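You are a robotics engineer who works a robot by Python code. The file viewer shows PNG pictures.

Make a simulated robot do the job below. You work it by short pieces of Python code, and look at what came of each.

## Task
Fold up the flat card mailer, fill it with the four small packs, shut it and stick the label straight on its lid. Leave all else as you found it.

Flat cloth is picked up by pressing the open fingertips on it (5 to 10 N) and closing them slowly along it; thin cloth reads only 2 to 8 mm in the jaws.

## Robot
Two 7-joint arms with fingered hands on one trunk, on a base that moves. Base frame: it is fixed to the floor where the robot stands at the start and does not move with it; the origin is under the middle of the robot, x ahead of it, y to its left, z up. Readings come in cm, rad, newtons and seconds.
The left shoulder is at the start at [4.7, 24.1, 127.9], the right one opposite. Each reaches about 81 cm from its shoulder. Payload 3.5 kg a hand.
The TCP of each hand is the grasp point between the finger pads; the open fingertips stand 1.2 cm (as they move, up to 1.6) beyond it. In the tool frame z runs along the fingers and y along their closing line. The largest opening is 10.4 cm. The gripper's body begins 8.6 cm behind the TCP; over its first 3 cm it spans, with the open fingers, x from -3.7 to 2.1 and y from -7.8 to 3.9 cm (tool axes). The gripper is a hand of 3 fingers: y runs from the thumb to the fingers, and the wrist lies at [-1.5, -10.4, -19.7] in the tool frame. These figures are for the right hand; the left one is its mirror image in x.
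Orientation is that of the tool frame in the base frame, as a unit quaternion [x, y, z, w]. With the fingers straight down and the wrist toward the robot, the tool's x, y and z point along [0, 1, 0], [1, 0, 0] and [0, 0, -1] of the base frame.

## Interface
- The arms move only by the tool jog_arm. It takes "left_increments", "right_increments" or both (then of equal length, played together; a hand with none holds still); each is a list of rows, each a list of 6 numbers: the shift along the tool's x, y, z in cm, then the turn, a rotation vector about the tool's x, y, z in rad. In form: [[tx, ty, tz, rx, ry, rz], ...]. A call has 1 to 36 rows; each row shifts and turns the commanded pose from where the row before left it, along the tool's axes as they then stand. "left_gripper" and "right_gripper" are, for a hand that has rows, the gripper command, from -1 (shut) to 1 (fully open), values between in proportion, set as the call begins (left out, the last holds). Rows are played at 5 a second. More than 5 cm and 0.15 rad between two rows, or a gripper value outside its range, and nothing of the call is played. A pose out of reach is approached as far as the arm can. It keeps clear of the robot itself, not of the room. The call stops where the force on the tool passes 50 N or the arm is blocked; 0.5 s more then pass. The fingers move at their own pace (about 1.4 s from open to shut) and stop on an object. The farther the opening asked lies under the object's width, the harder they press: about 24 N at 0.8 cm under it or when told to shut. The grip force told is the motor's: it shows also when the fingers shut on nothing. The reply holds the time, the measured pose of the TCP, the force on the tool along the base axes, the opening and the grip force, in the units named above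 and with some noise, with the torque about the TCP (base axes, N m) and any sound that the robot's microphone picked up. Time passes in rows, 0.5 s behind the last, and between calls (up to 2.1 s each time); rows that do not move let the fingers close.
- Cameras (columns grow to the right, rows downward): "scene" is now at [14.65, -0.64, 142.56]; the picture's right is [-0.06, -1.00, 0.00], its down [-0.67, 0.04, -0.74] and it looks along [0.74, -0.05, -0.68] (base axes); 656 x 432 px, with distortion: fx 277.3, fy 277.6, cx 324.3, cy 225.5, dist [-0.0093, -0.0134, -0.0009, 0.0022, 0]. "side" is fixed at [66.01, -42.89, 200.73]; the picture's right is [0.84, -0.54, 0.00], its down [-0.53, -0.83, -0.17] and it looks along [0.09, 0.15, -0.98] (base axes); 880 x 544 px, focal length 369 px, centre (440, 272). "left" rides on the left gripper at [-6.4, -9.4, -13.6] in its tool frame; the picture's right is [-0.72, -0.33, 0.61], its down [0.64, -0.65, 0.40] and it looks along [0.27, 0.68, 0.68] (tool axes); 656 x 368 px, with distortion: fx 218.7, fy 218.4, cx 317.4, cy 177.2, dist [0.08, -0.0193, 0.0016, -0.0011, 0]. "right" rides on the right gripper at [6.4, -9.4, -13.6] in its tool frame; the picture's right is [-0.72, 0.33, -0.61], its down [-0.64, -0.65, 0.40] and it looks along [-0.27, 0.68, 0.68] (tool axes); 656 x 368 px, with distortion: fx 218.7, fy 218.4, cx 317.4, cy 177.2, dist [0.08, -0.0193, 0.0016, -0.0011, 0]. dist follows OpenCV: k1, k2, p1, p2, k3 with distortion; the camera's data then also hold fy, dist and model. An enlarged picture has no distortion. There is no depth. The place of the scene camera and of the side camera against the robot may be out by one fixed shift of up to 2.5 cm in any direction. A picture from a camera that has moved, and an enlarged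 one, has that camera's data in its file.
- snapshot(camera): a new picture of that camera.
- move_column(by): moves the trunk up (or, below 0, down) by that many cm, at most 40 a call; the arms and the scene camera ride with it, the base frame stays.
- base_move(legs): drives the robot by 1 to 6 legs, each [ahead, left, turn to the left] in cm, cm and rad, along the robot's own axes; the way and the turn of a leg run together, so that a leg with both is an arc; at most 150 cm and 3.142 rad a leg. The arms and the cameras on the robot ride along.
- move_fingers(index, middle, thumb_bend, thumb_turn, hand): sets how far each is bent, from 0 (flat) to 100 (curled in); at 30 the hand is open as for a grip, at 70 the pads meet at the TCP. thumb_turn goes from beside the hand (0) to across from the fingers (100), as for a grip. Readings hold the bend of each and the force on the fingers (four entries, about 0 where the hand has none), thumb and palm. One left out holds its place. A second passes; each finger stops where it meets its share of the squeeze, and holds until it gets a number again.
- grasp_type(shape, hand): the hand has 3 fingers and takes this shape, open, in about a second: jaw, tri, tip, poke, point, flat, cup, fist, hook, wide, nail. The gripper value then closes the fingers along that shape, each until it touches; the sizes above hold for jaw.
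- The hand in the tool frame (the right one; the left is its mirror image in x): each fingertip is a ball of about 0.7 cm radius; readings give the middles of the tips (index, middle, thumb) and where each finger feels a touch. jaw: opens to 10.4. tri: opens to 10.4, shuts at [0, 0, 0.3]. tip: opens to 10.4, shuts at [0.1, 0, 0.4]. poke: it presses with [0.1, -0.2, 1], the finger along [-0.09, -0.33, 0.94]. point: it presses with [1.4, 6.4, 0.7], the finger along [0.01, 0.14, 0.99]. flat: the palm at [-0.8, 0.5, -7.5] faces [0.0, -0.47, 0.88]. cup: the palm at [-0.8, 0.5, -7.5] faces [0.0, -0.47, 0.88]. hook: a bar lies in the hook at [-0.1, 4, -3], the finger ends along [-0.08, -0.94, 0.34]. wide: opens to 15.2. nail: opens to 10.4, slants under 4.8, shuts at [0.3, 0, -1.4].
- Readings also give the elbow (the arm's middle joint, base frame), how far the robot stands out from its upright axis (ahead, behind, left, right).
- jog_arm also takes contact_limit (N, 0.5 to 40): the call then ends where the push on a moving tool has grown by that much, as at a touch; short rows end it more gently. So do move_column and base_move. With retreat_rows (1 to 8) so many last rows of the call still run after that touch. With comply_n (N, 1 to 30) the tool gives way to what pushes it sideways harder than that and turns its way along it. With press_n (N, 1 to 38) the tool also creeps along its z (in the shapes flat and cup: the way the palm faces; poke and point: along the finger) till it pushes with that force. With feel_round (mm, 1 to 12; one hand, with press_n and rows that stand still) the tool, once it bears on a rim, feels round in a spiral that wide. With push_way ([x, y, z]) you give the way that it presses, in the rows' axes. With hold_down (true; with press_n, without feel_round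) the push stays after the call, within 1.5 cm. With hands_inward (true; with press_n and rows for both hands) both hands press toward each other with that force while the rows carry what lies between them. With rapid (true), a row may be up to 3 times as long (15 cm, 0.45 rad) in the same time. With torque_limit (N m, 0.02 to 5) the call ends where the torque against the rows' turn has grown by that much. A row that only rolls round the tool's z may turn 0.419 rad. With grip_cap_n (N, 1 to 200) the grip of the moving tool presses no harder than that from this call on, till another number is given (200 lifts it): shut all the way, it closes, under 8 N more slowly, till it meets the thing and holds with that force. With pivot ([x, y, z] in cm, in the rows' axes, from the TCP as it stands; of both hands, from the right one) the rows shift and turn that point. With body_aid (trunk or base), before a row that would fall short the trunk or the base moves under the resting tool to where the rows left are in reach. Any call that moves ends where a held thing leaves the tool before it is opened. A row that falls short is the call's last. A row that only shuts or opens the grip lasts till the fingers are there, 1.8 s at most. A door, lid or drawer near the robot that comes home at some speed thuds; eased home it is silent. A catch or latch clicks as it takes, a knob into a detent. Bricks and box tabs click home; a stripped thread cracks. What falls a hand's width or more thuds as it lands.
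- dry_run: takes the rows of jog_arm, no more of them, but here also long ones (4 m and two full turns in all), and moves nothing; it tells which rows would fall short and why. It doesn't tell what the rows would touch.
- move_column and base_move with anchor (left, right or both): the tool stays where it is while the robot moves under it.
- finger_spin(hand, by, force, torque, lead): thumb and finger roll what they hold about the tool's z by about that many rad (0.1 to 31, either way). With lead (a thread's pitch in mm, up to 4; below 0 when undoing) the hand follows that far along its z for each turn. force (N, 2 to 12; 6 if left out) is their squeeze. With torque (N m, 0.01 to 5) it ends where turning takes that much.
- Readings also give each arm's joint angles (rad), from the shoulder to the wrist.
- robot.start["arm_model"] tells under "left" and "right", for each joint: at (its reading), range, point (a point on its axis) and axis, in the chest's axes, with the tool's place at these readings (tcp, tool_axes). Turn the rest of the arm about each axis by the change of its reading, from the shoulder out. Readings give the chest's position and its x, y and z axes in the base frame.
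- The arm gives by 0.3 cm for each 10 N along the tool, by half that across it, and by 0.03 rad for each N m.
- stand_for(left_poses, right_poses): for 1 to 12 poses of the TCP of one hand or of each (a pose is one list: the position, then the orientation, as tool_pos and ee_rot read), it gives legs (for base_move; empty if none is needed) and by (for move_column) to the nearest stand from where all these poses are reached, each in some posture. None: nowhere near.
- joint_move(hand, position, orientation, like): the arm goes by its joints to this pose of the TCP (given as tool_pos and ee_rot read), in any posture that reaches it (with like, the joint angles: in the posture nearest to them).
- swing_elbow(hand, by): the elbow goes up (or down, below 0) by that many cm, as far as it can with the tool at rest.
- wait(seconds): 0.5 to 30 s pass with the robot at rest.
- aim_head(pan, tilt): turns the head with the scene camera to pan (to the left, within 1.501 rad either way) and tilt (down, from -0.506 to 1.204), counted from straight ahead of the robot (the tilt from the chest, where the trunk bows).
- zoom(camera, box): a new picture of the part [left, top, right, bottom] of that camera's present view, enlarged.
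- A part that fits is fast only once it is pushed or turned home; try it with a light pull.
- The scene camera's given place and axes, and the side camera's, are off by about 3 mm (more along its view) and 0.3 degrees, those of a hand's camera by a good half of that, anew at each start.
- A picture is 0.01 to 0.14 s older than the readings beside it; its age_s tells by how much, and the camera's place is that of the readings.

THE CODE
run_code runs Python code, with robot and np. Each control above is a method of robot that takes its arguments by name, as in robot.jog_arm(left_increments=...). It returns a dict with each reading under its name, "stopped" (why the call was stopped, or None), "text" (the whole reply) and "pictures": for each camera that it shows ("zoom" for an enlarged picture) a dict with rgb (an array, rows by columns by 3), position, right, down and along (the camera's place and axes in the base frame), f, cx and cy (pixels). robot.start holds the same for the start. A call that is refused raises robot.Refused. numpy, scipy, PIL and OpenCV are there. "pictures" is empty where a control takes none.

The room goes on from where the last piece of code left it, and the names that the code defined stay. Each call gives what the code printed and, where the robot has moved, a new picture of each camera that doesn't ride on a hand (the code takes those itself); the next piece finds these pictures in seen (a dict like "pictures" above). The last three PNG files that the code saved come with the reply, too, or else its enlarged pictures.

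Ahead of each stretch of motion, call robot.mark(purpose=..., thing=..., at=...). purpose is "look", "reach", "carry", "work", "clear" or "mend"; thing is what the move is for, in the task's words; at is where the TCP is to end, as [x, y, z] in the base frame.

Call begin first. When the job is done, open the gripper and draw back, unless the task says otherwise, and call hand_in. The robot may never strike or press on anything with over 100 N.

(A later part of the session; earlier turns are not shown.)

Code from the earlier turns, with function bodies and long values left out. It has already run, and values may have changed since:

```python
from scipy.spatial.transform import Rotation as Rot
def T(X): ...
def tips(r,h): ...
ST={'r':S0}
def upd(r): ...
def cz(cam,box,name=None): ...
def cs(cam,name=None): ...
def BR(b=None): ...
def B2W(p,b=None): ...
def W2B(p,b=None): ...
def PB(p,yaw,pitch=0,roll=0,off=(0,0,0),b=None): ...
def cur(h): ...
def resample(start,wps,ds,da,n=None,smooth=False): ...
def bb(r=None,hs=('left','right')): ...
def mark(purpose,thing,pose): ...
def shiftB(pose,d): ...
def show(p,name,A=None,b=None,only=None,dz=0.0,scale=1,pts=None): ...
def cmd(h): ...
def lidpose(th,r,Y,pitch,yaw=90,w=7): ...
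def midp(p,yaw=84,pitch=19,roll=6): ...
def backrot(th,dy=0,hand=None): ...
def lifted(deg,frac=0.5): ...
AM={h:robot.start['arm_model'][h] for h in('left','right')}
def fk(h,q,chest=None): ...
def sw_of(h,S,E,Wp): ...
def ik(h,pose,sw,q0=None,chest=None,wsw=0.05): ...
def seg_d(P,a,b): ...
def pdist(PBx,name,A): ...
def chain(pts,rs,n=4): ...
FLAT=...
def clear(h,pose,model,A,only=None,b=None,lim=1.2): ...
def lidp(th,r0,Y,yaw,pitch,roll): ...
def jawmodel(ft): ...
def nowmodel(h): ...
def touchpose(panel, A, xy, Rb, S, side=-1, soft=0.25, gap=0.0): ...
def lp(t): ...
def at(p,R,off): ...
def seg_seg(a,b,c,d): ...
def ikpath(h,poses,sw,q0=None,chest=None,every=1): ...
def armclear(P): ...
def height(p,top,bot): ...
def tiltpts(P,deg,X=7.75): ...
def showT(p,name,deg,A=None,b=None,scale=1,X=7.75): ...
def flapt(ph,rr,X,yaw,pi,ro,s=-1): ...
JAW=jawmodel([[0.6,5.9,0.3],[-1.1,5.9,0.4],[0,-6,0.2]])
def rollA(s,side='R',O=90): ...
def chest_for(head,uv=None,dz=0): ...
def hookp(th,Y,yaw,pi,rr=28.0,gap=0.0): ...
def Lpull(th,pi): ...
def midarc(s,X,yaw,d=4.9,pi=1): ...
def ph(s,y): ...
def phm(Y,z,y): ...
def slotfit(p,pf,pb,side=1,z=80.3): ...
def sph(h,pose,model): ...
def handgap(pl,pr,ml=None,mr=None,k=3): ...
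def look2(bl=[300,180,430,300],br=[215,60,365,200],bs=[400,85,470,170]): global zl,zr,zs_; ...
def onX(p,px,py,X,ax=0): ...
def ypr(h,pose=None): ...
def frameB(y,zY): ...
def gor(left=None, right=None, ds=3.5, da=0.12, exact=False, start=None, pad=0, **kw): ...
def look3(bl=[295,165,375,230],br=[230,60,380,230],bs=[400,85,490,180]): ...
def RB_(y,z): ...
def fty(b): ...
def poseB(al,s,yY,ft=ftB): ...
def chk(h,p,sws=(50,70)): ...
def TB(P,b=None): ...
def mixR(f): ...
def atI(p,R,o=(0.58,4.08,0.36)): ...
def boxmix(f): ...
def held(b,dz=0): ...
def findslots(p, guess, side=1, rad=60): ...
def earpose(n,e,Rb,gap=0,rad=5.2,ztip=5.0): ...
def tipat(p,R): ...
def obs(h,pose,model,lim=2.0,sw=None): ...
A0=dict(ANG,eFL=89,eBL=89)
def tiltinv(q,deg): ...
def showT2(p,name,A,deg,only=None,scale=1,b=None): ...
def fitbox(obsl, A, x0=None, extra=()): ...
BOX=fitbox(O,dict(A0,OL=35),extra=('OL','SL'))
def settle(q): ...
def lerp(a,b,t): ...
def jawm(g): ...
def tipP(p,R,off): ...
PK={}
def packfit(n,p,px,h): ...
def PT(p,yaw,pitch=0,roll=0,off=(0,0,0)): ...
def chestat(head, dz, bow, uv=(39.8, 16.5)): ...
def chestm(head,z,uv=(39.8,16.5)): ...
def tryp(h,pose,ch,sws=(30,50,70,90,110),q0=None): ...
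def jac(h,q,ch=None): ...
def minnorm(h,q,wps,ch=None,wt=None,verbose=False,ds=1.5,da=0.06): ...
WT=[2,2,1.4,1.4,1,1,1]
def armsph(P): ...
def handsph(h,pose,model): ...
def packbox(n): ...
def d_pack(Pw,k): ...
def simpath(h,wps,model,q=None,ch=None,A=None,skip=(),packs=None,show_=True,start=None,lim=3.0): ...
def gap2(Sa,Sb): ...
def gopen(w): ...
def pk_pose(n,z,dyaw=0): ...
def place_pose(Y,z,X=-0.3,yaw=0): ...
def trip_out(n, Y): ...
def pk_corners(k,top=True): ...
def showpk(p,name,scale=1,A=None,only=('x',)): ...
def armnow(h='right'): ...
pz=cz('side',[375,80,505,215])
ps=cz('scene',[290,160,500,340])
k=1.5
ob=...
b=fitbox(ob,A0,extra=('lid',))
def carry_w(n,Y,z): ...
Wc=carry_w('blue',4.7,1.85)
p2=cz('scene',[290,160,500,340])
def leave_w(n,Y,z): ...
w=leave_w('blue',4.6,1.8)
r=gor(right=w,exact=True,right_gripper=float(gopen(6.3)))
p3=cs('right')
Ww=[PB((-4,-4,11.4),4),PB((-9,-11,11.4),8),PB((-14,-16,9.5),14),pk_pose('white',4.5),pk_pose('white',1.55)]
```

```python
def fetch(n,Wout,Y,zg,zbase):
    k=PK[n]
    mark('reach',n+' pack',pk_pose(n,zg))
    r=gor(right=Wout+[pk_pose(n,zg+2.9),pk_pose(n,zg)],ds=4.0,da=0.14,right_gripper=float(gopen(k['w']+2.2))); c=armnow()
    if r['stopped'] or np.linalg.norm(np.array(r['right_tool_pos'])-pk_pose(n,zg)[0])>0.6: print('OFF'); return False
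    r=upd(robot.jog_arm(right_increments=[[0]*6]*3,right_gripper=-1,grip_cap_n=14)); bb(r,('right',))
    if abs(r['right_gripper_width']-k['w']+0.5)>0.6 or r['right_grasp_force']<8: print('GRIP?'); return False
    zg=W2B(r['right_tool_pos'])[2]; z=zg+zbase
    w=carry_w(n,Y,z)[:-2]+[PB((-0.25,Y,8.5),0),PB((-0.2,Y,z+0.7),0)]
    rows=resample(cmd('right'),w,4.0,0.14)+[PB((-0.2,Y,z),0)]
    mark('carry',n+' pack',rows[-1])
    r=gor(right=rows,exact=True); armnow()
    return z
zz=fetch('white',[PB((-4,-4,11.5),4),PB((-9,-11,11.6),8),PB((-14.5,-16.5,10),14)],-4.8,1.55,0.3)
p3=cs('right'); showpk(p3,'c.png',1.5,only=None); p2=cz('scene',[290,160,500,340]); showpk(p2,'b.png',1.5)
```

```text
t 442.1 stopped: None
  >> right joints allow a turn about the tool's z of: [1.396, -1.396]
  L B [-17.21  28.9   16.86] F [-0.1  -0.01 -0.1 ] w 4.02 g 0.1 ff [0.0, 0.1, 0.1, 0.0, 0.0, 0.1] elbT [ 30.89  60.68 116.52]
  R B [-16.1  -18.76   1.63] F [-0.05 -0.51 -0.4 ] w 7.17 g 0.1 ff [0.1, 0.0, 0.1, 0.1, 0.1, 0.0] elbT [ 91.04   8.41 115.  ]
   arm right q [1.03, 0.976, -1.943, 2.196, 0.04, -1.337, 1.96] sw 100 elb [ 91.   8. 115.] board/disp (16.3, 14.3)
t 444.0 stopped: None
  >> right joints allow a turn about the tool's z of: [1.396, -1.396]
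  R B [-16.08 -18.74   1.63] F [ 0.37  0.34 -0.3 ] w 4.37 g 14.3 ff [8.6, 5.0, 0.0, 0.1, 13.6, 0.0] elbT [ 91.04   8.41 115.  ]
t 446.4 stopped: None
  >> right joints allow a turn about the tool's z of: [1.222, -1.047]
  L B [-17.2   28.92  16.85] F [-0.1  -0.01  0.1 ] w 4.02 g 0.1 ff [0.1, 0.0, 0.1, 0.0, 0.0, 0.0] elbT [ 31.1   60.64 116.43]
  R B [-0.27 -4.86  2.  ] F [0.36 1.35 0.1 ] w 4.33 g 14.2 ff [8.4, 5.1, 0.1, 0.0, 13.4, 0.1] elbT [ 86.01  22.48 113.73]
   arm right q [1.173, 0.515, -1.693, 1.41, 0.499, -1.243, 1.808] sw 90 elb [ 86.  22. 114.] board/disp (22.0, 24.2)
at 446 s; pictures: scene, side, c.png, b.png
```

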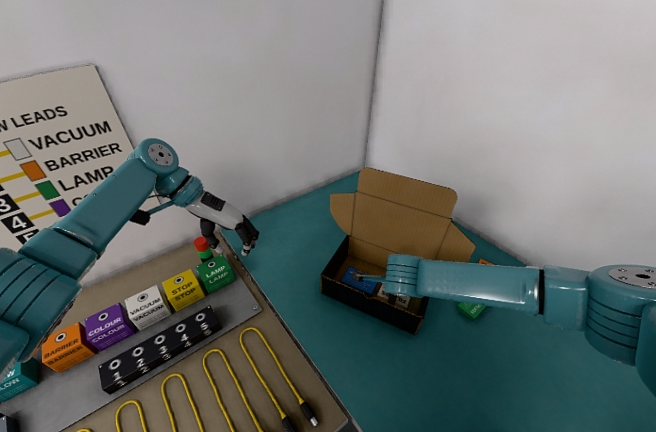

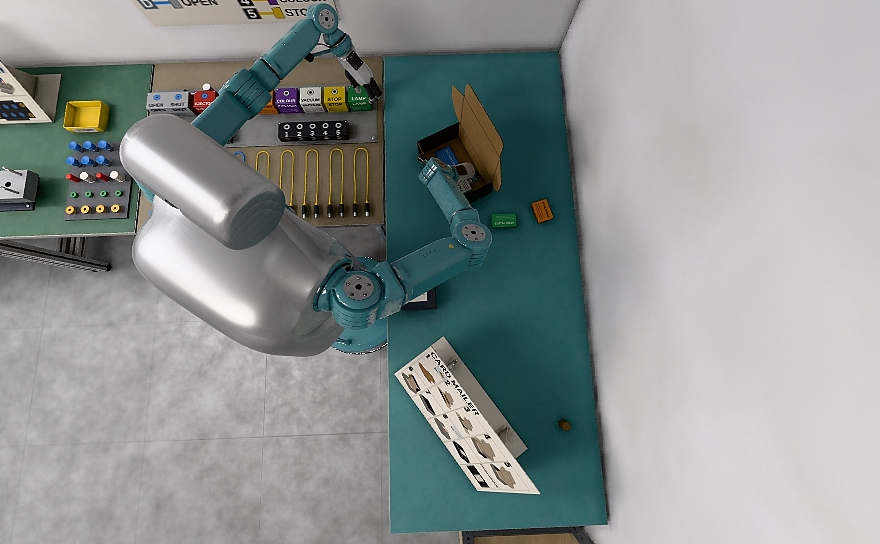

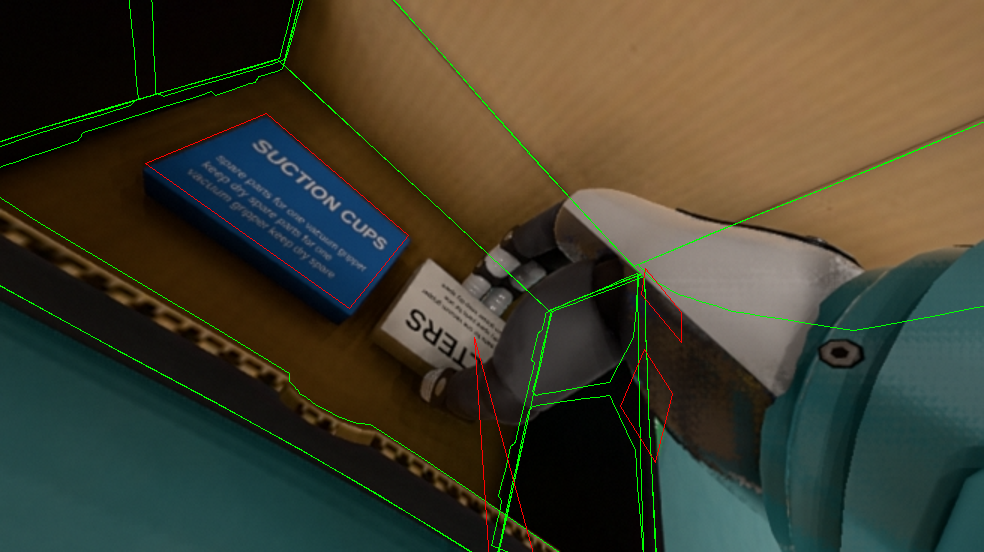

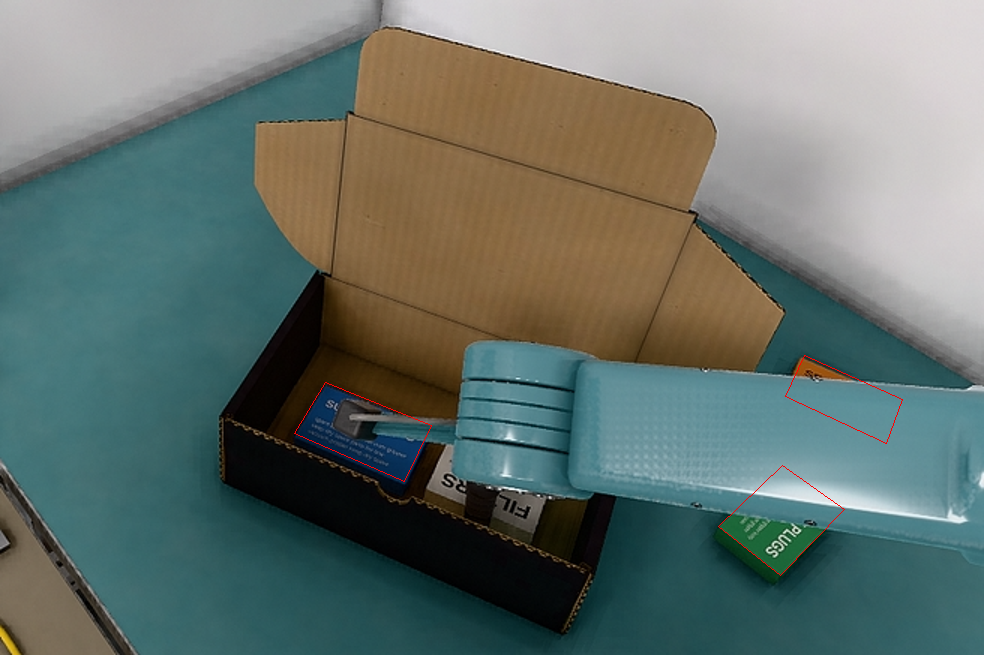

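```python
PK['white'].update(c=T(B2W((-0.27,-4.86,0)))[:2],yaw=np.degrees(BOX['a']),z0=0.3)
up=[PB((-0.45,-4.8,8.5),0),PB((-1.7,-6.3,11.0),3)]
Wg=[PB((-3.5,-15,11.4),28),PB((0,-23,9),52)]
q,_=simpath('right',up+Wg+[pk_pose('green',4.3),pk_pose('green',1.45)],jawm(gopen(6.7)),skip=('teal','table','white','base'))
w=carry_w('green',4.7,3.3)
q,_=simpath('right',w,jawm(gopen(4.0)),q,skip=('teal','table','green','base'))
Wo=[PB((-1.7,3.2,11.0),0),PB((-4,-17,11.4),0),PB((1,-27,10.3),-3),PB((11,-30,8),-8)]
q,_=simpath('right',Wo+[pk_pose('orange',4.4),pk_pose('orange',1.55)],jawm(gopen(7.3)),q,skip=('teal','table','green','base'))
```

```text
right 29 pts; end q [ 1.16  1.01 -1.73  1.16  2.21 -0.41 -0.96] sw 112 elb [ 92.   9. 118.] board 18.3
     F:0.8@0(thumb4) B:0.4@0(middle4) lid:0.5@0(middle4) OR:2.4@11(middle0) SR:2.3@10(middle0) IR:2.3@10(middle0) wR:0.1@18(middle4) green:1.1@28(middle0)
right 33 pts; end q [ 1.26  0.2  -1.74  1.06  0.64 -1.21  1.75] sw 91 elb [ 80.  30. 115.] board 18.7
     F:1.2@32(thumb4) B:1.3@32(middle4) lid:1.3@31(middle4) OR:2.5@16(middle0) SR:2.5@16(middle0) IR:2.5@16(middle0) wR:0.4@8(middle4) blue:1.0@32(middle0)
right 42 pts; end q [ 1.23  0.65 -1.8   0.65  1.03 -0.62  1.22] sw 111 elb [ 89.  19. 116.] board 19.4
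     F:0.9@0(thumb3) B:1.3@0(middle4) lid:0.7@0(middle4) OR:2.4@13(middle0) SR:2.4@13(middle0) IR:2.4@13(middle0) wR:1.1@36(body15) orange:1.1@41(middle0) blue:2.7@0(middle0)
at 446 s; pictures: none, as the robot has not moved
```

```python
MID={'green':[PB((5.2,-24.0,4.6),63),PB((-0.5,-24.5,8.0),50),PB((-4.2,-16,11.4),26)],
     'orange':[PB((16.5,-29.5,5.8),-9),PB((10.5,-31,8),-8),PB((0.5,-27,10.3),-3),PB((-4,-17,11.4),0)]}
def carry_w(n,Y,z):
    return [pk_pose(n,3.4)]+MID[n]+[PB((-1.5,Y-1.5,11.3),0),PB((-0.35,Y,8.5),0),PB((-0.35,Y,z+0.6),0)]
q,_=simpath('right',up+MID['green'][::-1]+[pk_pose('green',3.4),pk_pose('green',1.45)],jawm(gopen(6.7)),skip=('teal','table','white','base'))
def release(n,Y,z):
    w=leave_w2(Y,z); mark('clear',n+' pack',w[-1])
    return gor(right=w,exact=True,right_gripper=float(gopen(PK[n]['w']+0.9)))
def leave_w2(Y,z):
    a=PB((-0.25,Y,z),0); return [a,shiftB(a,(0,0,0.15))]+resample(a,[PB((-0.45,Y,8.5),0),PB((-1.9,Y-1.5,11.0),2)],3.6,0.14)
r=release('white',-4.8,1.93)
def fetch(n,Wout,Y,zg,zbase):
    k=PK[n]
    mark('reach',n+' pack',pk_pose(n,zg))
    r=gor(right=Wout+[pk_pose(n,zg+2.0),pk_pose(n,zg)],ds=3.8,da=0.14,right_gripper=float(gopen(k['w']+2.2))); c=armnow()
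    if r['stopped'] or np.linalg.norm(np.array(r['right_tool_pos'])-pk_pose(n,zg)[0])>0.6: print('OFF'); return False
    r=upd(robot.jog_arm(right_increments=[[0]*6]*3,right_gripper=-1,grip_cap_n=14)); bb(r,('right',))
    if abs(r['right_gripper_width']-k['w']+0.5)>0.6 or r['right_grasp_force']<8: print('GRIP?'); return False
    zg=W2B(r['right_tool_pos'])[2]; z=zg+zbase
    w=carry_w(n,Y,z)[:-2]+[PB((-0.25,Y,8.5),0),PB((-0.2,Y,z+0.7),0)]
    rows=resample(cmd('right'),w,4.0,0.14)+[PB((-0.2,Y,z),0)]
    mark('carry',n+' pack',rows[-1])
    r=gor(right=rows,exact=True); armnow()
    return z
zz=fetch('green',MID['green'][::-1],4.55,1.45,1.85)
p3=cs('right'); showpk(p3,'c.png',1.5,only=None); p2=cz('scene',[290,160,500,340]); showpk(p2,'b.png',1.5)
```

```text
right 28 pts; end q [ 1.17  1.01 -1.75  1.16  2.23 -0.41 -0.97] sw 113 elb [ 92.   9. 118.] board 18.4
     F:0.8@0(thumb4) B:0.4@0(middle4) lid:0.5@0(middle4) OR:2.4@10(middle0) SR:2.3@9(middle0) IR:2.3@9(middle0) wR:0.9@16(middle4) green:1.1@27(middle0)
t 447.9 stopped: None
  >> right joints allow a turn about the tool's z of: [1.92, -1.047]
  L B [-17.2   28.88  16.85] F [ 0.22 -0.18 -0.8 ] w 4.02 g 0.2 ff [0.1, 0.0, 0.0, 0.0, 0.0, 0.0] elbT [ 31.05  60.65 116.33]
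  R B [-1.85 -6.19 11.03] F [0.16 0.42 0.4 ] w 5.79 g 0.1 ff [0.0, 0.1, 0.0, 0.1, 0.1, 0.1] elbT [ 89.77  19.81 118.58]
t 450.6 stopped: None
  >> right joints allow a turn about the tool's z of: [0.0, -0.698]
  L B [-17.2   28.91  16.85] F [ 0.26 -0.58  0.2 ] w 4.02 g 0.0 ff [0.0, 0.0, 0.0, 0.0, 0.0, 0.0] elbT [ 31.12  60.55 116.72]
  R B [  6.66 -22.94   1.46] F [ 0.15  0.52 -0.4 ] w 6.68 g 0.0 ff [0.0, 0.0, 0.0, 0.0, 0.0, 0.0] elbT [ 91.79   9.24 117.58]
   arm right q [1.134, 1.002, -1.691, 1.136, 2.199, -0.436, -0.97] sw 111 elb [ 92.   9. 118.] board/disp (18.4, 28.4)
t 452.6 stopped: None
  >> right joints allow a turn about the tool's z of: [0.0, -0.698]
  R B [  6.67 -22.94   1.46] F [-0.39  0.86 -0.4 ] w 3.95 g 14.3 ff [8.6, 5.1, 0.1, 0.0, 13.8, 0.0] elbT [ 91.79   9.24 117.58]
t 455.9 stopped: None
  >> right joints allow a turn about the tool's z of: [0.524, -1.047]
  L B [-17.21  28.9   16.87] F [-0.53 -0.66  1.2 ] w 4.02 g 0.1 ff [0.0, 0.0, 0.1, 0.0, 0.0, 0.1] elbT [ 31.19  60.49 116.27]
  R B [-0.38  4.64  3.4 ] F [ 0.36 -0.56  1.8 ] w 3.9 g 14.0 ff [8.7, 5.2, 0.0, 0.1, 13.6, 0.0] elbT [ 79.77  29.74 114.15]
   arm right q [1.222, 0.194, -1.684, 1.03, 0.6, -1.21, 1.719] sw 88 elb [ 80.  30. 114.] board/disp (25.1, 27.6)
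at 456 s; pictures: scene, side, c.png, b.png
```

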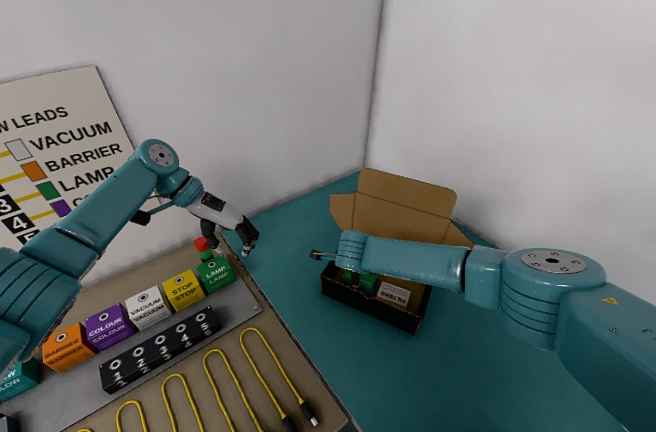

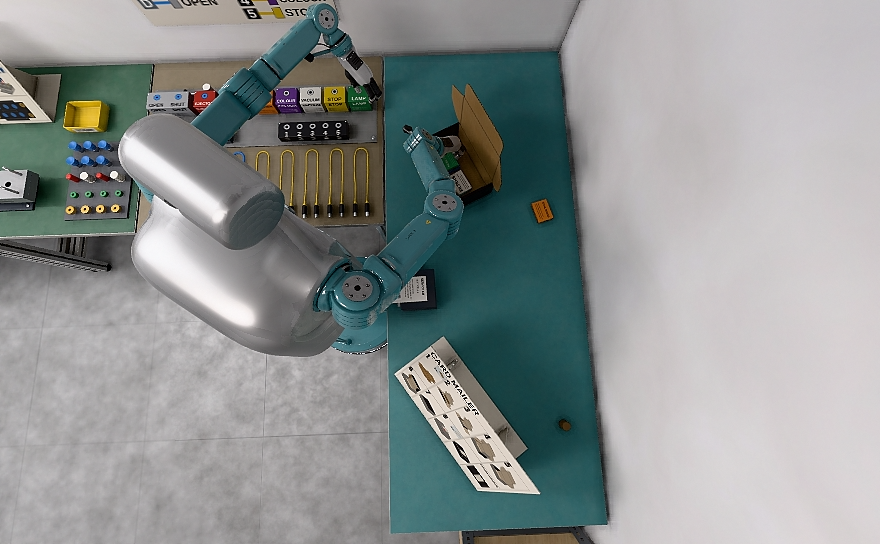

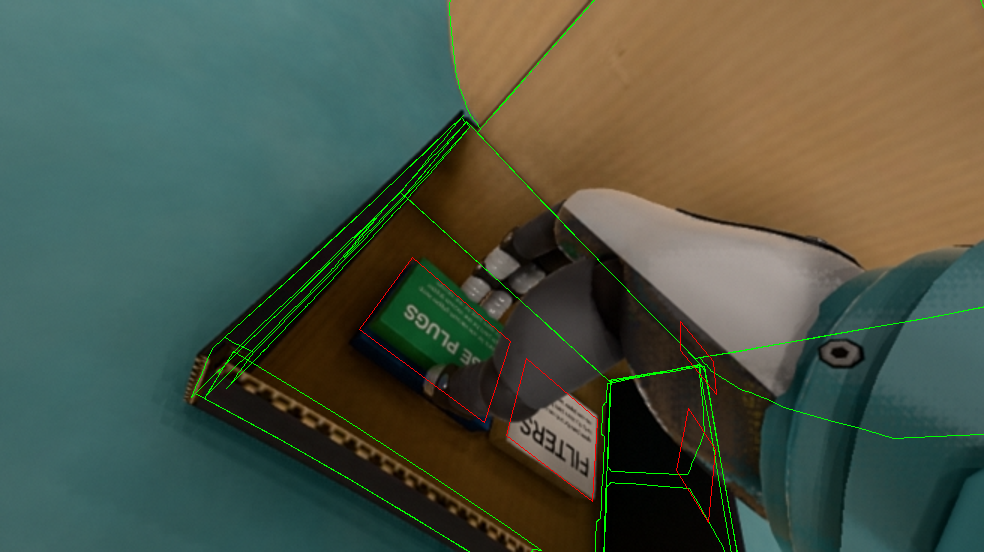

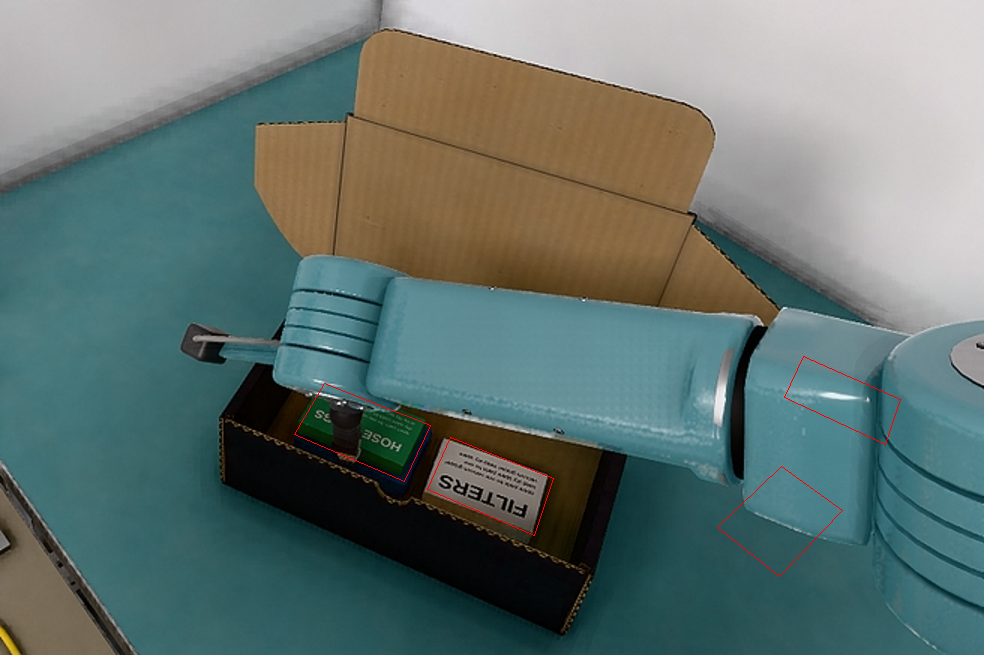

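```python
PK['green'].update(c=T(B2W((-0.38,4.64,0)))[:2],yaw=np.degrees(BOX['a']),z0=1.85)
up=[PB((-0.45,4.55,8.5),0),PB((-1.9,3.0,11.0),2)]
q,_=simpath('right',up+MID['orange'][::-1]+[pk_pose('orange',3.5),pk_pose('orange',1.55)],jawm(gopen(7.3)),skip=('teal','table','green','blue','base'))
r=release('green',4.55,3.35)
zz=fetch('orange',MID['orange'][::-1],-4.8,1.55,1.88)
p3=cs('right'); showpk(p3,'c.png',1.5,only=None); p2=cz('scene',[290,160,500,340]); showpk(p2,'b.png',1.5)
```

```text
right 43 pts; end q [ 1.2   0.64 -1.72  0.61  1.01 -0.62  1.17] sw 108 elb [ 88.  20. 115.] board 19.1
     F:0.8@0(thumb3) B:0.9@0(middle4) lid:0.6@2(middle4) OR:2.4@14(middle0) SR:2.4@14(middle0) IR:2.4@14(middle0) wR:1.5@17(middle4) orange:1.1@42(middle0)
t 457.4 stopped: None
  >> right joints allow a turn about the tool's z of: [1.047, -1.222]
  L B [-17.21  28.9   16.85] F [-0.19 -0.12  0.  ] w 4.02 g 0.1 ff [0.0, 0.0, 0.0, 0.0, 0.0, 0.0] elbT [ 31.2   60.35 116.42]
  R B [-1.94  3.01 10.87] F [-1.74  0.32 -0.2 ] w 5.17 g 0.1 ff [0.1, 0.0, 0.1, 0.1, 0.1, 0.0] elbT [ 84.47  27.6  117.7 ]
t 460.8 stopped: None
  >> right joints allow a turn about the tool's z of: [0.349, -0.349]
  L B [-17.2   28.92  16.84] F [ 0.13 -0.29  0.3 ] w 4.02 g 0.1 ff [0.0, 0.0, 0.0, 0.1, 0.0, 0.1] elbT [ 31.32  60.6  116.47]
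  R B [ 19.86 -25.95   1.65] F [-0.35 -0.44 -0.5 ] w 7.22 g 0.1 ff [0.0, 0.0, 0.0, 0.0, 0.0, 0.0] elbT [ 88.06  19.7  114.98]
   arm right q [1.183, 0.637, -1.665, 0.599, 0.99, -0.635, 1.141] sw 105 elb [ 88.  19. 115.] board/disp (21.1, 28.0)
t 462.7 stopped: None
  >> right joints allow a turn about the tool's z of: [0.349, -0.349]
  R B [ 19.79 -25.81   1.69] F [0.8  0.09 0.8 ] w 4.41 g 14.0 ff [8.4, 5.0, 0.0, 0.0, 12.5, 0.1] elbT [ 88.06  19.7  114.98]
t 466.1 stopped: None
  >> right joints allow a turn about the tool's z of: [1.222, -1.047]
  L B [-17.24  28.74  16.83] F [-0.45 -0.45  0.1 ] w 4.02 g 0.1 ff [0.0, 0.1, 0.0, 0.0, 0.1, 0.1] elbT [ 31.16  60.64 116.49]
  R B [-0.07 -4.65  4.  ] F [ 0.44 -1.26 12.9 ] w 3.6 g 13.5 ff [8.2, 4.8, 0.0, 0.1, 20.4, 0.0] elbT [ 86.84  22.95 115.13]
   arm right q [1.222, 0.529, -1.709, 1.447, 0.538, -1.265, 1.808] sw 93 elb [ 87.  22. 115.] board/disp (22.3, 25.5)
at 466 s; pictures: scene, side, c.png, b.png
```

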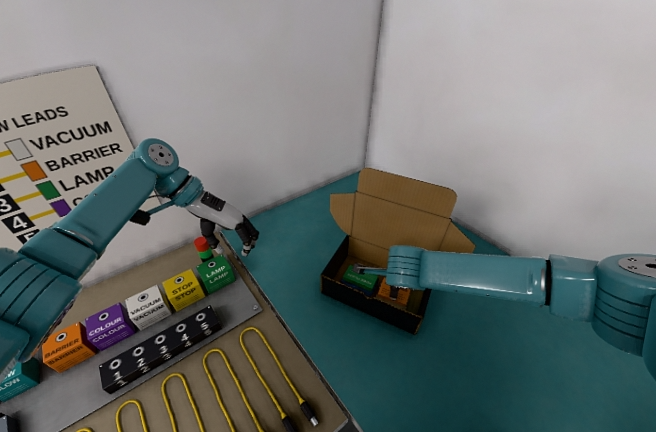

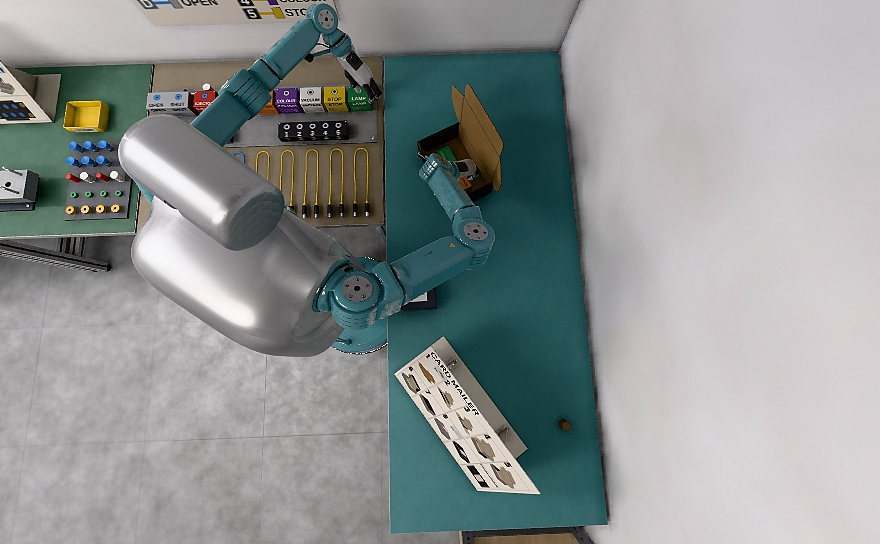

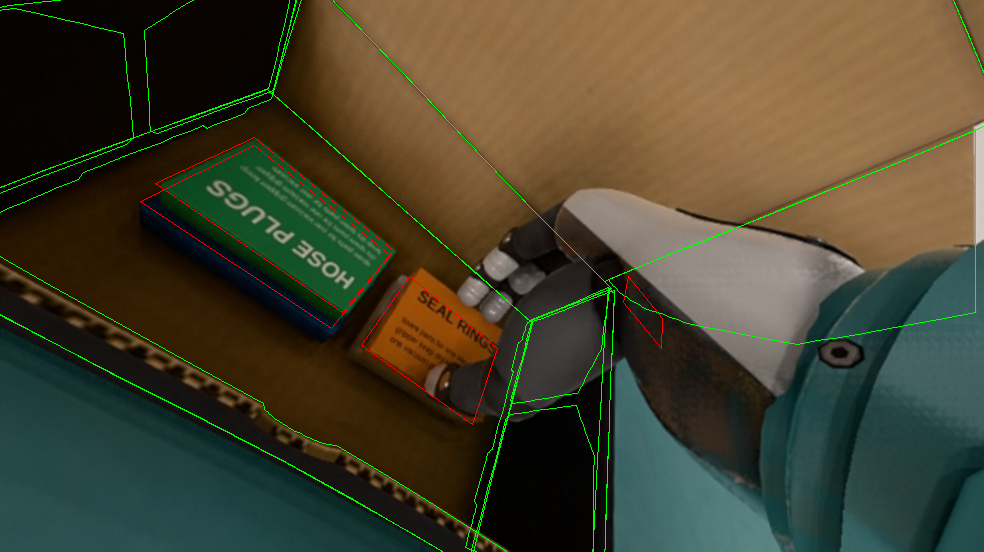

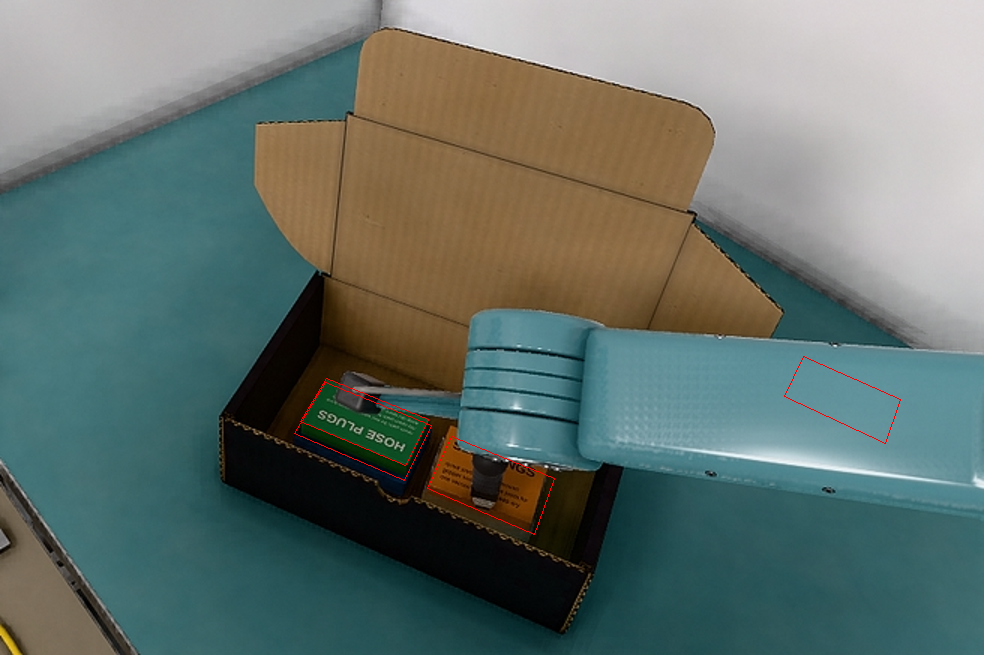

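```python
c=cur('right'); a=PB((-0.15,-4.7,4.35),0)
w=[a,shiftB(a,(0,0,0.5))]+resample(shiftB(a,(0,0,0.5)),[PB((-0.45,-4.7,8.5),0),PB((-2.2,-4.2,11.5),2,4)],3.6,0.14)
mark('clear','orange pack',w[-1])
r=gor(right=w,exact=True,right_gripper=float(gopen(5.8)))
PK['orange'].update(c=T(B2W((-0.1,-4.7,0)))[:2],yaw=np.degrees(BOX['a']),z0=1.85)
p3=cs('right'); showpk(p3,'c.png',1.5); p2=cz('scene',[290,160,500,340]); show(p2,'b.png',A0,only=['x'],scale=1.5)
pb=cz('side',[385,330,545,500]); show(pb,'a.png',A0,only=['x'],scale=1.3)
```

```text
t 467.3 stopped: None
  >> right joints allow a turn about the tool's z of: [1.92, -1.222]
  L B [-17.13  28.77  16.78] F [0.39 0.14 0.  ] w 4.02 g 0.0 ff [0.0, 0.1, 0.0, 0.1, 0.0, 0.0] elbT [ 31.16  60.64 116.49]
  R B [-2.31 -4.13 11.49] F [-0.7  -0.07  0.2 ] w 5.66 g 0.1 ff [0.1, 0.0, 0.1, 0.0, 0.0, 0.0] elbT [ 88.79  21.84 118.49]
at 467 s; pictures: scene, side, c.png, b.png, a.png
```

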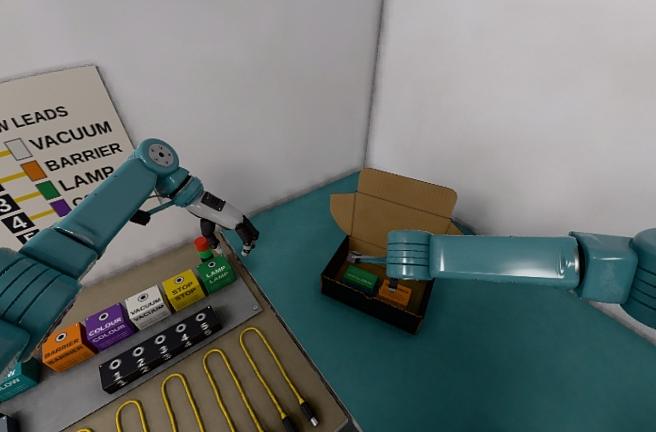

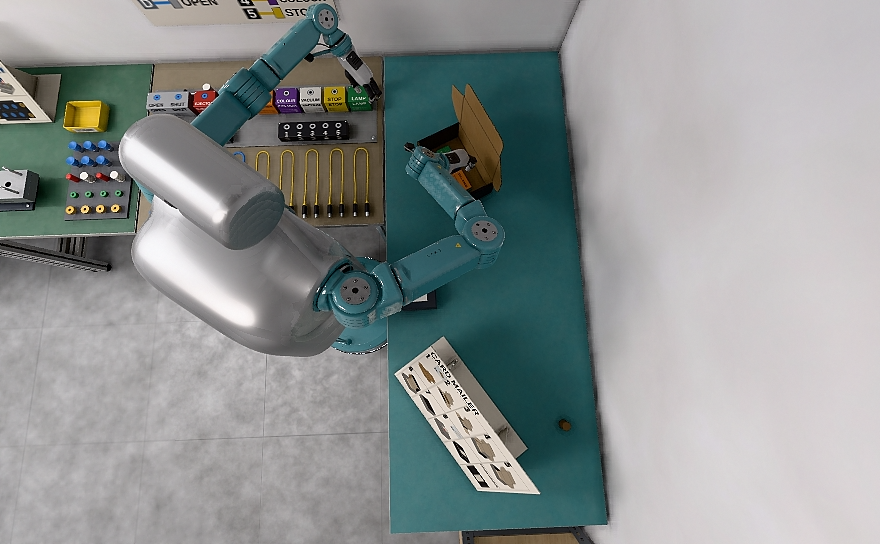

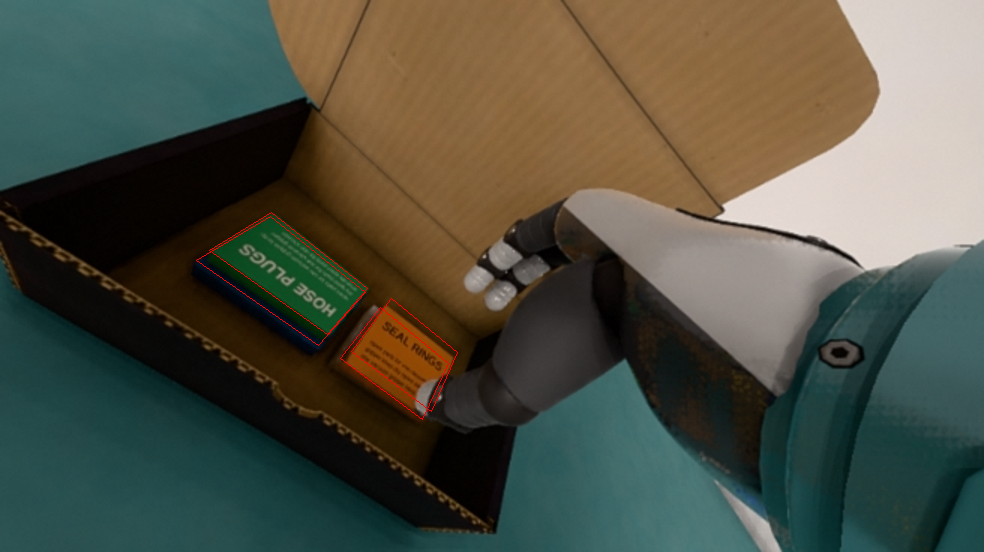

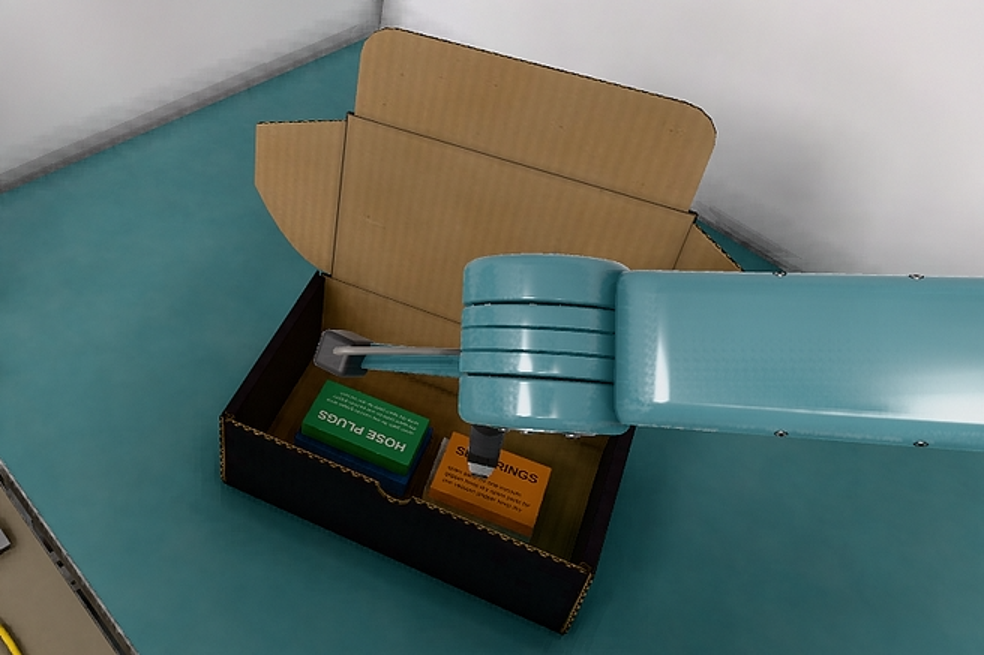

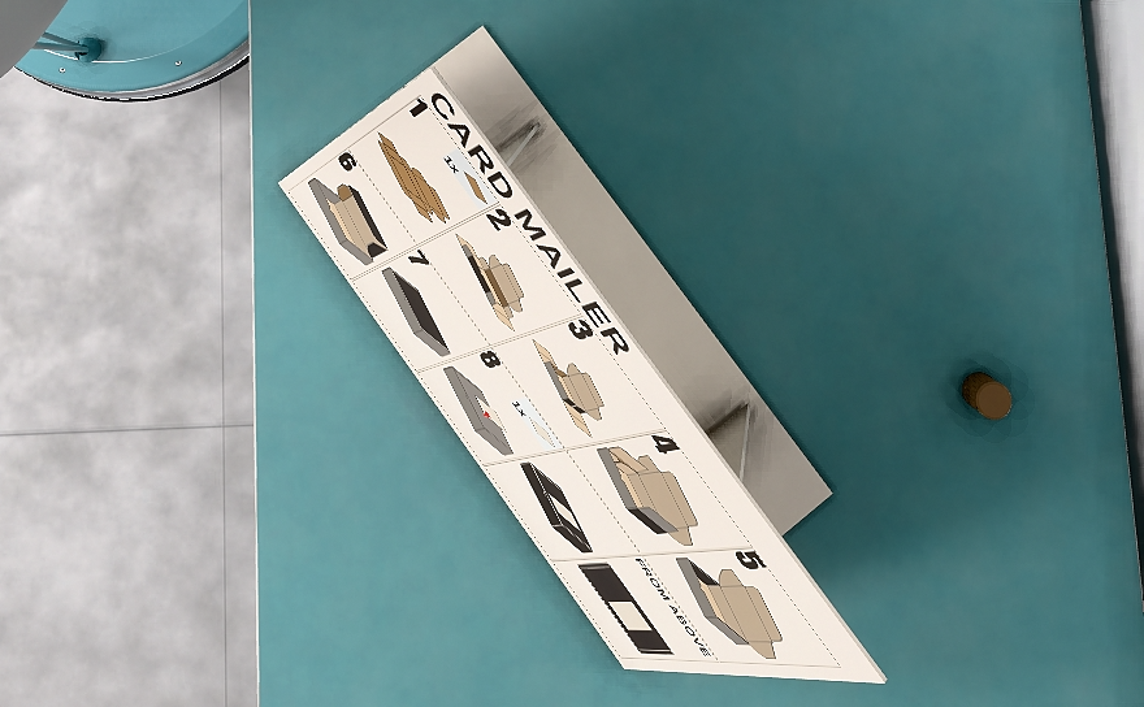

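```python
FA=np.radians(39); fT=np.array([0,np.cos(FA),np.sin(FA)]); nT=np.array([0,-np.sin(FA),np.cos(FA)])
TIPM={'right':np.array([-1.1,10.6,-2.0]),'left':np.array([1.1,10.6,-2.0])}
TIPI={'right':np.array([1.1,9.5,-2.2]),'left':np.array([-1.1,9.5,-2.2])}
def flatR(F,N):
    F=np.array(F,float); F/=np.linalg.norm(F); N=np.array(N,float); N=N-(N@F)*F; N/=np.linalg.norm(N)
    y=np.cos(FA)*F-np.sin(FA)*N; z=np.sin(FA)*F+np.cos(FA)*N
    return BR()*Rot.from_matrix(np.c_[np.cross(y,z),y,z])
def dirB(az,el): az,el=np.radians([az,el]); return np.array([np.cos(az)*np.cos(el),np.sin(az)*np.cos(el),-np.sin(el)])
def wingR(h,slant,pitch):
    s=1 if h=='left' else -1; p=np.radians(pitch); sl=np.radians(slant)
    F=np.array([np.cos(sl)*np.cos(p),-s*np.sin(sl),-np.cos(sl)*np.sin(p)]); return flatR(F,(0,-s,0))
def at(pB,R,off): return (B2W(pB)-R.apply(off),R)
def lidpt(s,n,phi):   # point s along the lid from its hinge, n outward (behind) of it; returns X,z
    a=np.radians(phi); return np.array([7.65-s*np.sin(a)+n*np.cos(a),7.65+s*np.cos(a)+n*np.sin(a)])
def chest_path(h,q,pose,c0,c1,n=8):
    for t in np.linspace(0,1,n)[1:]:
        R=Rot.from_matrix(c0[1])*Rot.from_rotvec(t*(Rot.from_matrix(c0[1]).inv()*Rot.from_matrix(c1[1])).as_rotvec()); ch=(c0[0]+t*(c1[0]-c0[0]),R.as_matrix())
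        q=minnorm(h,q,[pose],ch,WT)[-1][0]
    return q
def ride(pose,c0,c1):
    M=c1[1]@c0[1].T; return (c1[0]+M@(pose[0]-c0[0]),Rot.from_matrix(M)*pose[1])
r=ST['r']; c0=(np.array(r['chest position']),np.array(r['chest axes']).T)
def seqR(pitchR,az=10):
    Rt=flatR(dirB(az,8),(0,0,-1)); Rt2=flatR(dirB(az,22),(0,0,-1)); Rw=wingR('right',14,pitchR); o=TIPM['right']
    return [at((2.5,-1,33),Rt,o),at((9.8,-1,30.3),Rt,o),at((3,-1,23.3),Rt,o),at((3.6,-1,19.3),Rt2,o),at((1,-8,23),Rt2,o),at((3,-20,20),Rw,o),at((10.5,-18.5,16.5),Rw,o),at((4.4,-11.2,16.5),Rw,o),at((-1.9,-11.2,10.3),Rw,o)]
def seqL(pitchL):
    Rw=wingR('left',14,pitchL); o=TIPM['left']
    return [at((3,20.5,19),Rw,o),at((10.5,18.5,16.5),Rw,o),at((4.4,11.2,16.5),Rw,o),at((-1.9,11.2,10.3),Rw,o)]
def evalseq(h,q,wps,ch):
    o=minnorm(h,q,wps,ch,WT,ds=3,da=0.12); lo,hi=np.array(AM[h]['range']).T
    Q=np.array([x[0] for x in o]); m=np.minimum(Q-lo,hi-Q).min(0)
    return f"err{max(x[2] for x in o):.1f} q4min{Q[:,3].min():.2f} marg{m.min():.2f}(q{m.argmin()+1}) board{min(armclear(x[1])[0] for x in o):.0f} disp{min(armclear(x[1])[1] for x in o):.0f} elbz{min(x[1][3][2] for x in o):.0f}",o[-1][0]
qR0=minnorm('right',r['right_joint angles'],[seqR(30)[0]],None,WT)[-1][0]
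for uv,head in (((39.8,17),40),((39.8,17),46),((33,17),38),((27,17),33)):
    c1=chestm(head,127,uv); print(uv,head)
    q=chest_path('right',qR0,seqR(30)[0],c0,c1)
    for p in (20,35,50):
        print('   pitch',p,'R',evalseq('right',q,seqR(p),c1)[0],'| L',evalseq('left',r['left_joint angles'],seqL(p),c1)[0])
```

```text
(39.8, 17) 40
   pitch 20 R err0.0 q4min1.54 marg-0.40(q7) board6 disp13 elbz107 | L err0.0 q4min0.44 marg0.40(q4) board67 disp42 elbz102
   pitch 35 R err0.0 q4min1.55 marg-0.26(q7) board8 disp19 elbz109 | L err0.0 q4min0.45 marg0.41(q4) board67 disp45 elbz104
   pitch 50 R err0.0 q4min1.55 marg-0.12(q7) board11 disp24 elbz112 | L err0.0 q4min0.38 marg0.35(q4) board67 disp48 elbz107
(39.8, 17) 46
   pitch 20 R err0.0 q4min1.67 marg-0.49(q7) board10 disp13 elbz108 | L err0.1 q4min-1.16 marg-1.20(q4) board65 disp42 elbz117
   pitch 35 R err0.0 q4min1.67 marg-0.37(q7) board11 disp19 elbz111 | L err0.1 q4min-1.21 marg-1.25(q4) board64 disp45 elbz117
   pitch 50 R err0.0 q4min1.67 marg-0.24(q7) board13 disp24 elbz114 | L err0.2 q4min-1.11 marg-1.15(q4) board62 disp48 elbz117
(33, 17) 38
   pitch 20 R err0.0 q4min1.36 marg-0.34(q7) board5 disp13 elbz107 | L err0.5 q4min-1.08 marg-1.11(q4) board66 disp42 elbz117
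   pitch 35 R err0.0 q4min1.36 marg-0.13(q7) board6 disp19 elbz110 | L err0.5 q4min-1.12 marg-1.16(q4) board65 disp45 elbz117
   pitch 50 R err0.0 q4min1.31 marg0.05(q7) board10 disp24 elbz114 | L err1.1 q4min-0.67 marg-0.70(q4) board68 disp49 elbz109
(27, 17) 33
   pitch 20 R err0.0 q4min1.01 marg-0.03(q7) board8 disp13 elbz105 | L err1.4 q4min0.21 marg0.17(q4) board68 disp42 elbz103
   pitch 35 R err0.0 q4min1.02 marg0.12(q7) board10 disp19 elbz110 | L err1.4 q4min-0.97 marg-1.00(q4) board65 disp45 elbz117
   pitch 50 R err0.0 q4min0.73 marg0.32(q7) board12 disp24 elbz115 | L err6.3 q4min-0.47 marg-0.50(q4) board67 disp49 elbz110
at 467 s; pictures: none, as the robot has not moved
```

```python
BOX_old=dict(BOX)
def boxshift(b,dX): return dict(u=b['u']+dX*np.cos(b['a']),v=b['v']+dX*np.sin(b['a']),a=b['a'])
STR=dict(index=FLAT['index'],middle=FLAT['middle'],thumb=JAW['thumb'],body=JAW['body'])
def palmdown(az,el): return flatR(dirB(az,el),(0,0,-1))
def seqR2(el=28):
    o=TIPI['right']; Rt=palmdown(8,8); Rt2=palmdown(10,24); Rw=palmdown(14,el); Rk=palmdown(20,20)
    return [at((2.5,0,32),Rt,o),at((9.3,0,30.3),Rt,o),at((2.5,0,23.3),Rt,o),at((3.6,0,19.3),Rt2,o),at((-1,-8,22),Rt2,o),at((0,-19.5,19),Rw,o),at((10.5,-18.3,17.3),Rw,o),at((4.4,-11.2,17.3),Rw,o),at((-2.3,-11.2,10.3),Rw,o),
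            at((-12,-13,11),Rk,o),at((-11.5,-3,11),Rk,o),at((-7.8,-3,10),Rk,o)]
def seqL2(el=28):
    o=TIPI['left']; Rw=palmdown(-14,el); Rk=palmdown(-22,30)
    return [at((0,20,19),Rw,o),at((10.5,18.3,17.3),Rw,o),at((4.4,11.2,17.3),Rw,o),at((-2.3,11.2,10.3),Rw,o),at((-3,13,17),Rk,o),at((-3,3,15.5),Rk,o),at((-5,3,8.5),Rk,o)]
r=ST['r']; c0=(np.array(r['chest position']),np.array(r['chest axes']).T)
hook=[PB((-9.2,0.25,10.5),0),PB((-9.3,0.25,5.3),0),PB((-22.2,0.25,5.3),0),PB((-21.5,0.25,11),0),PB((-20,0.25,20),5,12)]
print(evalseq('right',r['right_joint angles'],hook,c0)); q1=evalseq('right',r['right_joint angles'],hook,c0)[1]
BOX.update(boxshift(BOX_old,-12)); print(BOX)
try:
  for uv,head,z in (((14,15),28,115),((16,16),30,117),((12,14),26,113),((18,16),26,117)):
    c1=chestm(head,127,uv); c2=chestm(head,z,uv); print(uv,head,z)
    pR=fk('right',q1,c1)[:2]; pL=fk('left',r['left_joint angles'],c1)[:2]; print('   ride R',W2B(pR[0]).round(0),T(pR[0]).round(0),'L',W2B(pL[0]).round(0))
    qr=chest_path('right',q1,pR,c1,c2); ql=chest_path('left',np.array(r['left_joint angles']),pL,c1,c2)
    s,qr2=evalseq('right',qr,seqR2(),c2); print('   R',s,qr2.round(2))
    s,ql2=evalseq('left',ql,seqL2(),c2); print('   L',s,ql2.round(2))
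    lab=[PT((58,22,12),10,60),PT((60,15.2,7),0,80),PT((64.6,15.2,7),0,80),PT((55,15.2,9),0,80),PT((58,30,15),15,65),PB((-4.2,0,13),0,60),PB((-5,0,10.5),0,65)]
    s,qr3=evalseq('right',qr2,lab,c2); print('   label',s,qr3.round(2))
finally:
    BOX.update(BOX_old)
```

```text
('err0.0 q4min1.64 marg-0.14(q6) board24 disp24 elbz112', array([ 1.36,  0.24, -1.67,  2.13,  0.56, -2.14,  2.15]))
{'u': np.float64(73.9072041807041), 'v': np.float64(51.33543523020729), 'a': np.float64(0.46561240817811755)}
(14, 15) 28 115
   ride R [-29. -11.  20.] [ 53.  28. 100.] L [-13.  12.  17.]
   R err0.0 q4min1.28 marg-0.37(q6) board14 disp16 elbz104 [ 1.38  0.51 -1.65  1.94  0.2  -1.15  1.43]
   L err0.0 q4min1.21 marg0.29(q6) board63 disp39 elbz95 [ 0.84  0.52 -0.77  1.86  0.51 -1.21  0.47]
   label err0.0 q4min1.25 marg-0.64(q6) board14 disp14 elbz94 [ 1.24  0.02 -1.76  1.25 -0.7  -1.46  1.93]
(16, 16) 30 117
   ride R [-27. -10.  20.] [ 54.  31. 100.] L [-11.  14.  17.]
   R err0.0 q4min1.42 marg-0.31(q6) board13 disp16 elbz106 [ 1.34  0.55 -1.71  1.99  0.12 -1.18  1.51]
   L err0.0 q4min1.19 marg0.33(q6) board63 disp39 elbz96 [ 0.79  0.5  -0.8   1.86  0.47 -1.17  0.47]
   label err0.0 q4min1.29 marg-0.72(q6) board13 disp13 elbz95 [ 1.19  0.06 -1.8   1.29 -0.72 -1.53  1.95]
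(12, 14) 26 113
   ride R [-32. -12.  20.] [ 51.  26. 100.] L [-14.  10.  17.]
   R err0.0 q4min1.11 marg-0.42(q6) board14 disp16 elbz103 [ 1.43  0.46 -1.6   1.87  0.28 -1.12  1.34]
   L err0.0 q4min1.13 marg0.26(q6) board63 disp39 elbz94 [ 0.89  0.55 -0.73  1.85  0.55 -1.24  0.46]
   label err0.0 q4min1.18 marg-0.57(q6) board15 disp14 elbz93 [ 1.29 -0.03 -1.73  1.18 -0.69 -1.38  1.92]
(18, 16) 26 117
   ride R [-26. -13.  20.] [ 57.  28. 100.] L [-8.  9. 17.]
   R err0.0 q4min1.38 marg-0.32(q6) board12 disp16 elbz105 [ 1.35  0.44 -1.74  1.97  0.13 -1.21  1.51]
   L err0.0 q4min1.21 marg0.33(q6) board63 disp39 elbz96 [ 0.68  0.64 -0.73  2.01  0.46 -1.19  0.53]
   label err0.0 q4min1.24 marg-0.77(q6) board13 disp13 elbz95 [ 1.19 -0.05 -1.84  1.24 -0.71 -1.53  1.96]
at 467 s; pictures: none, as the robot has not moved
```

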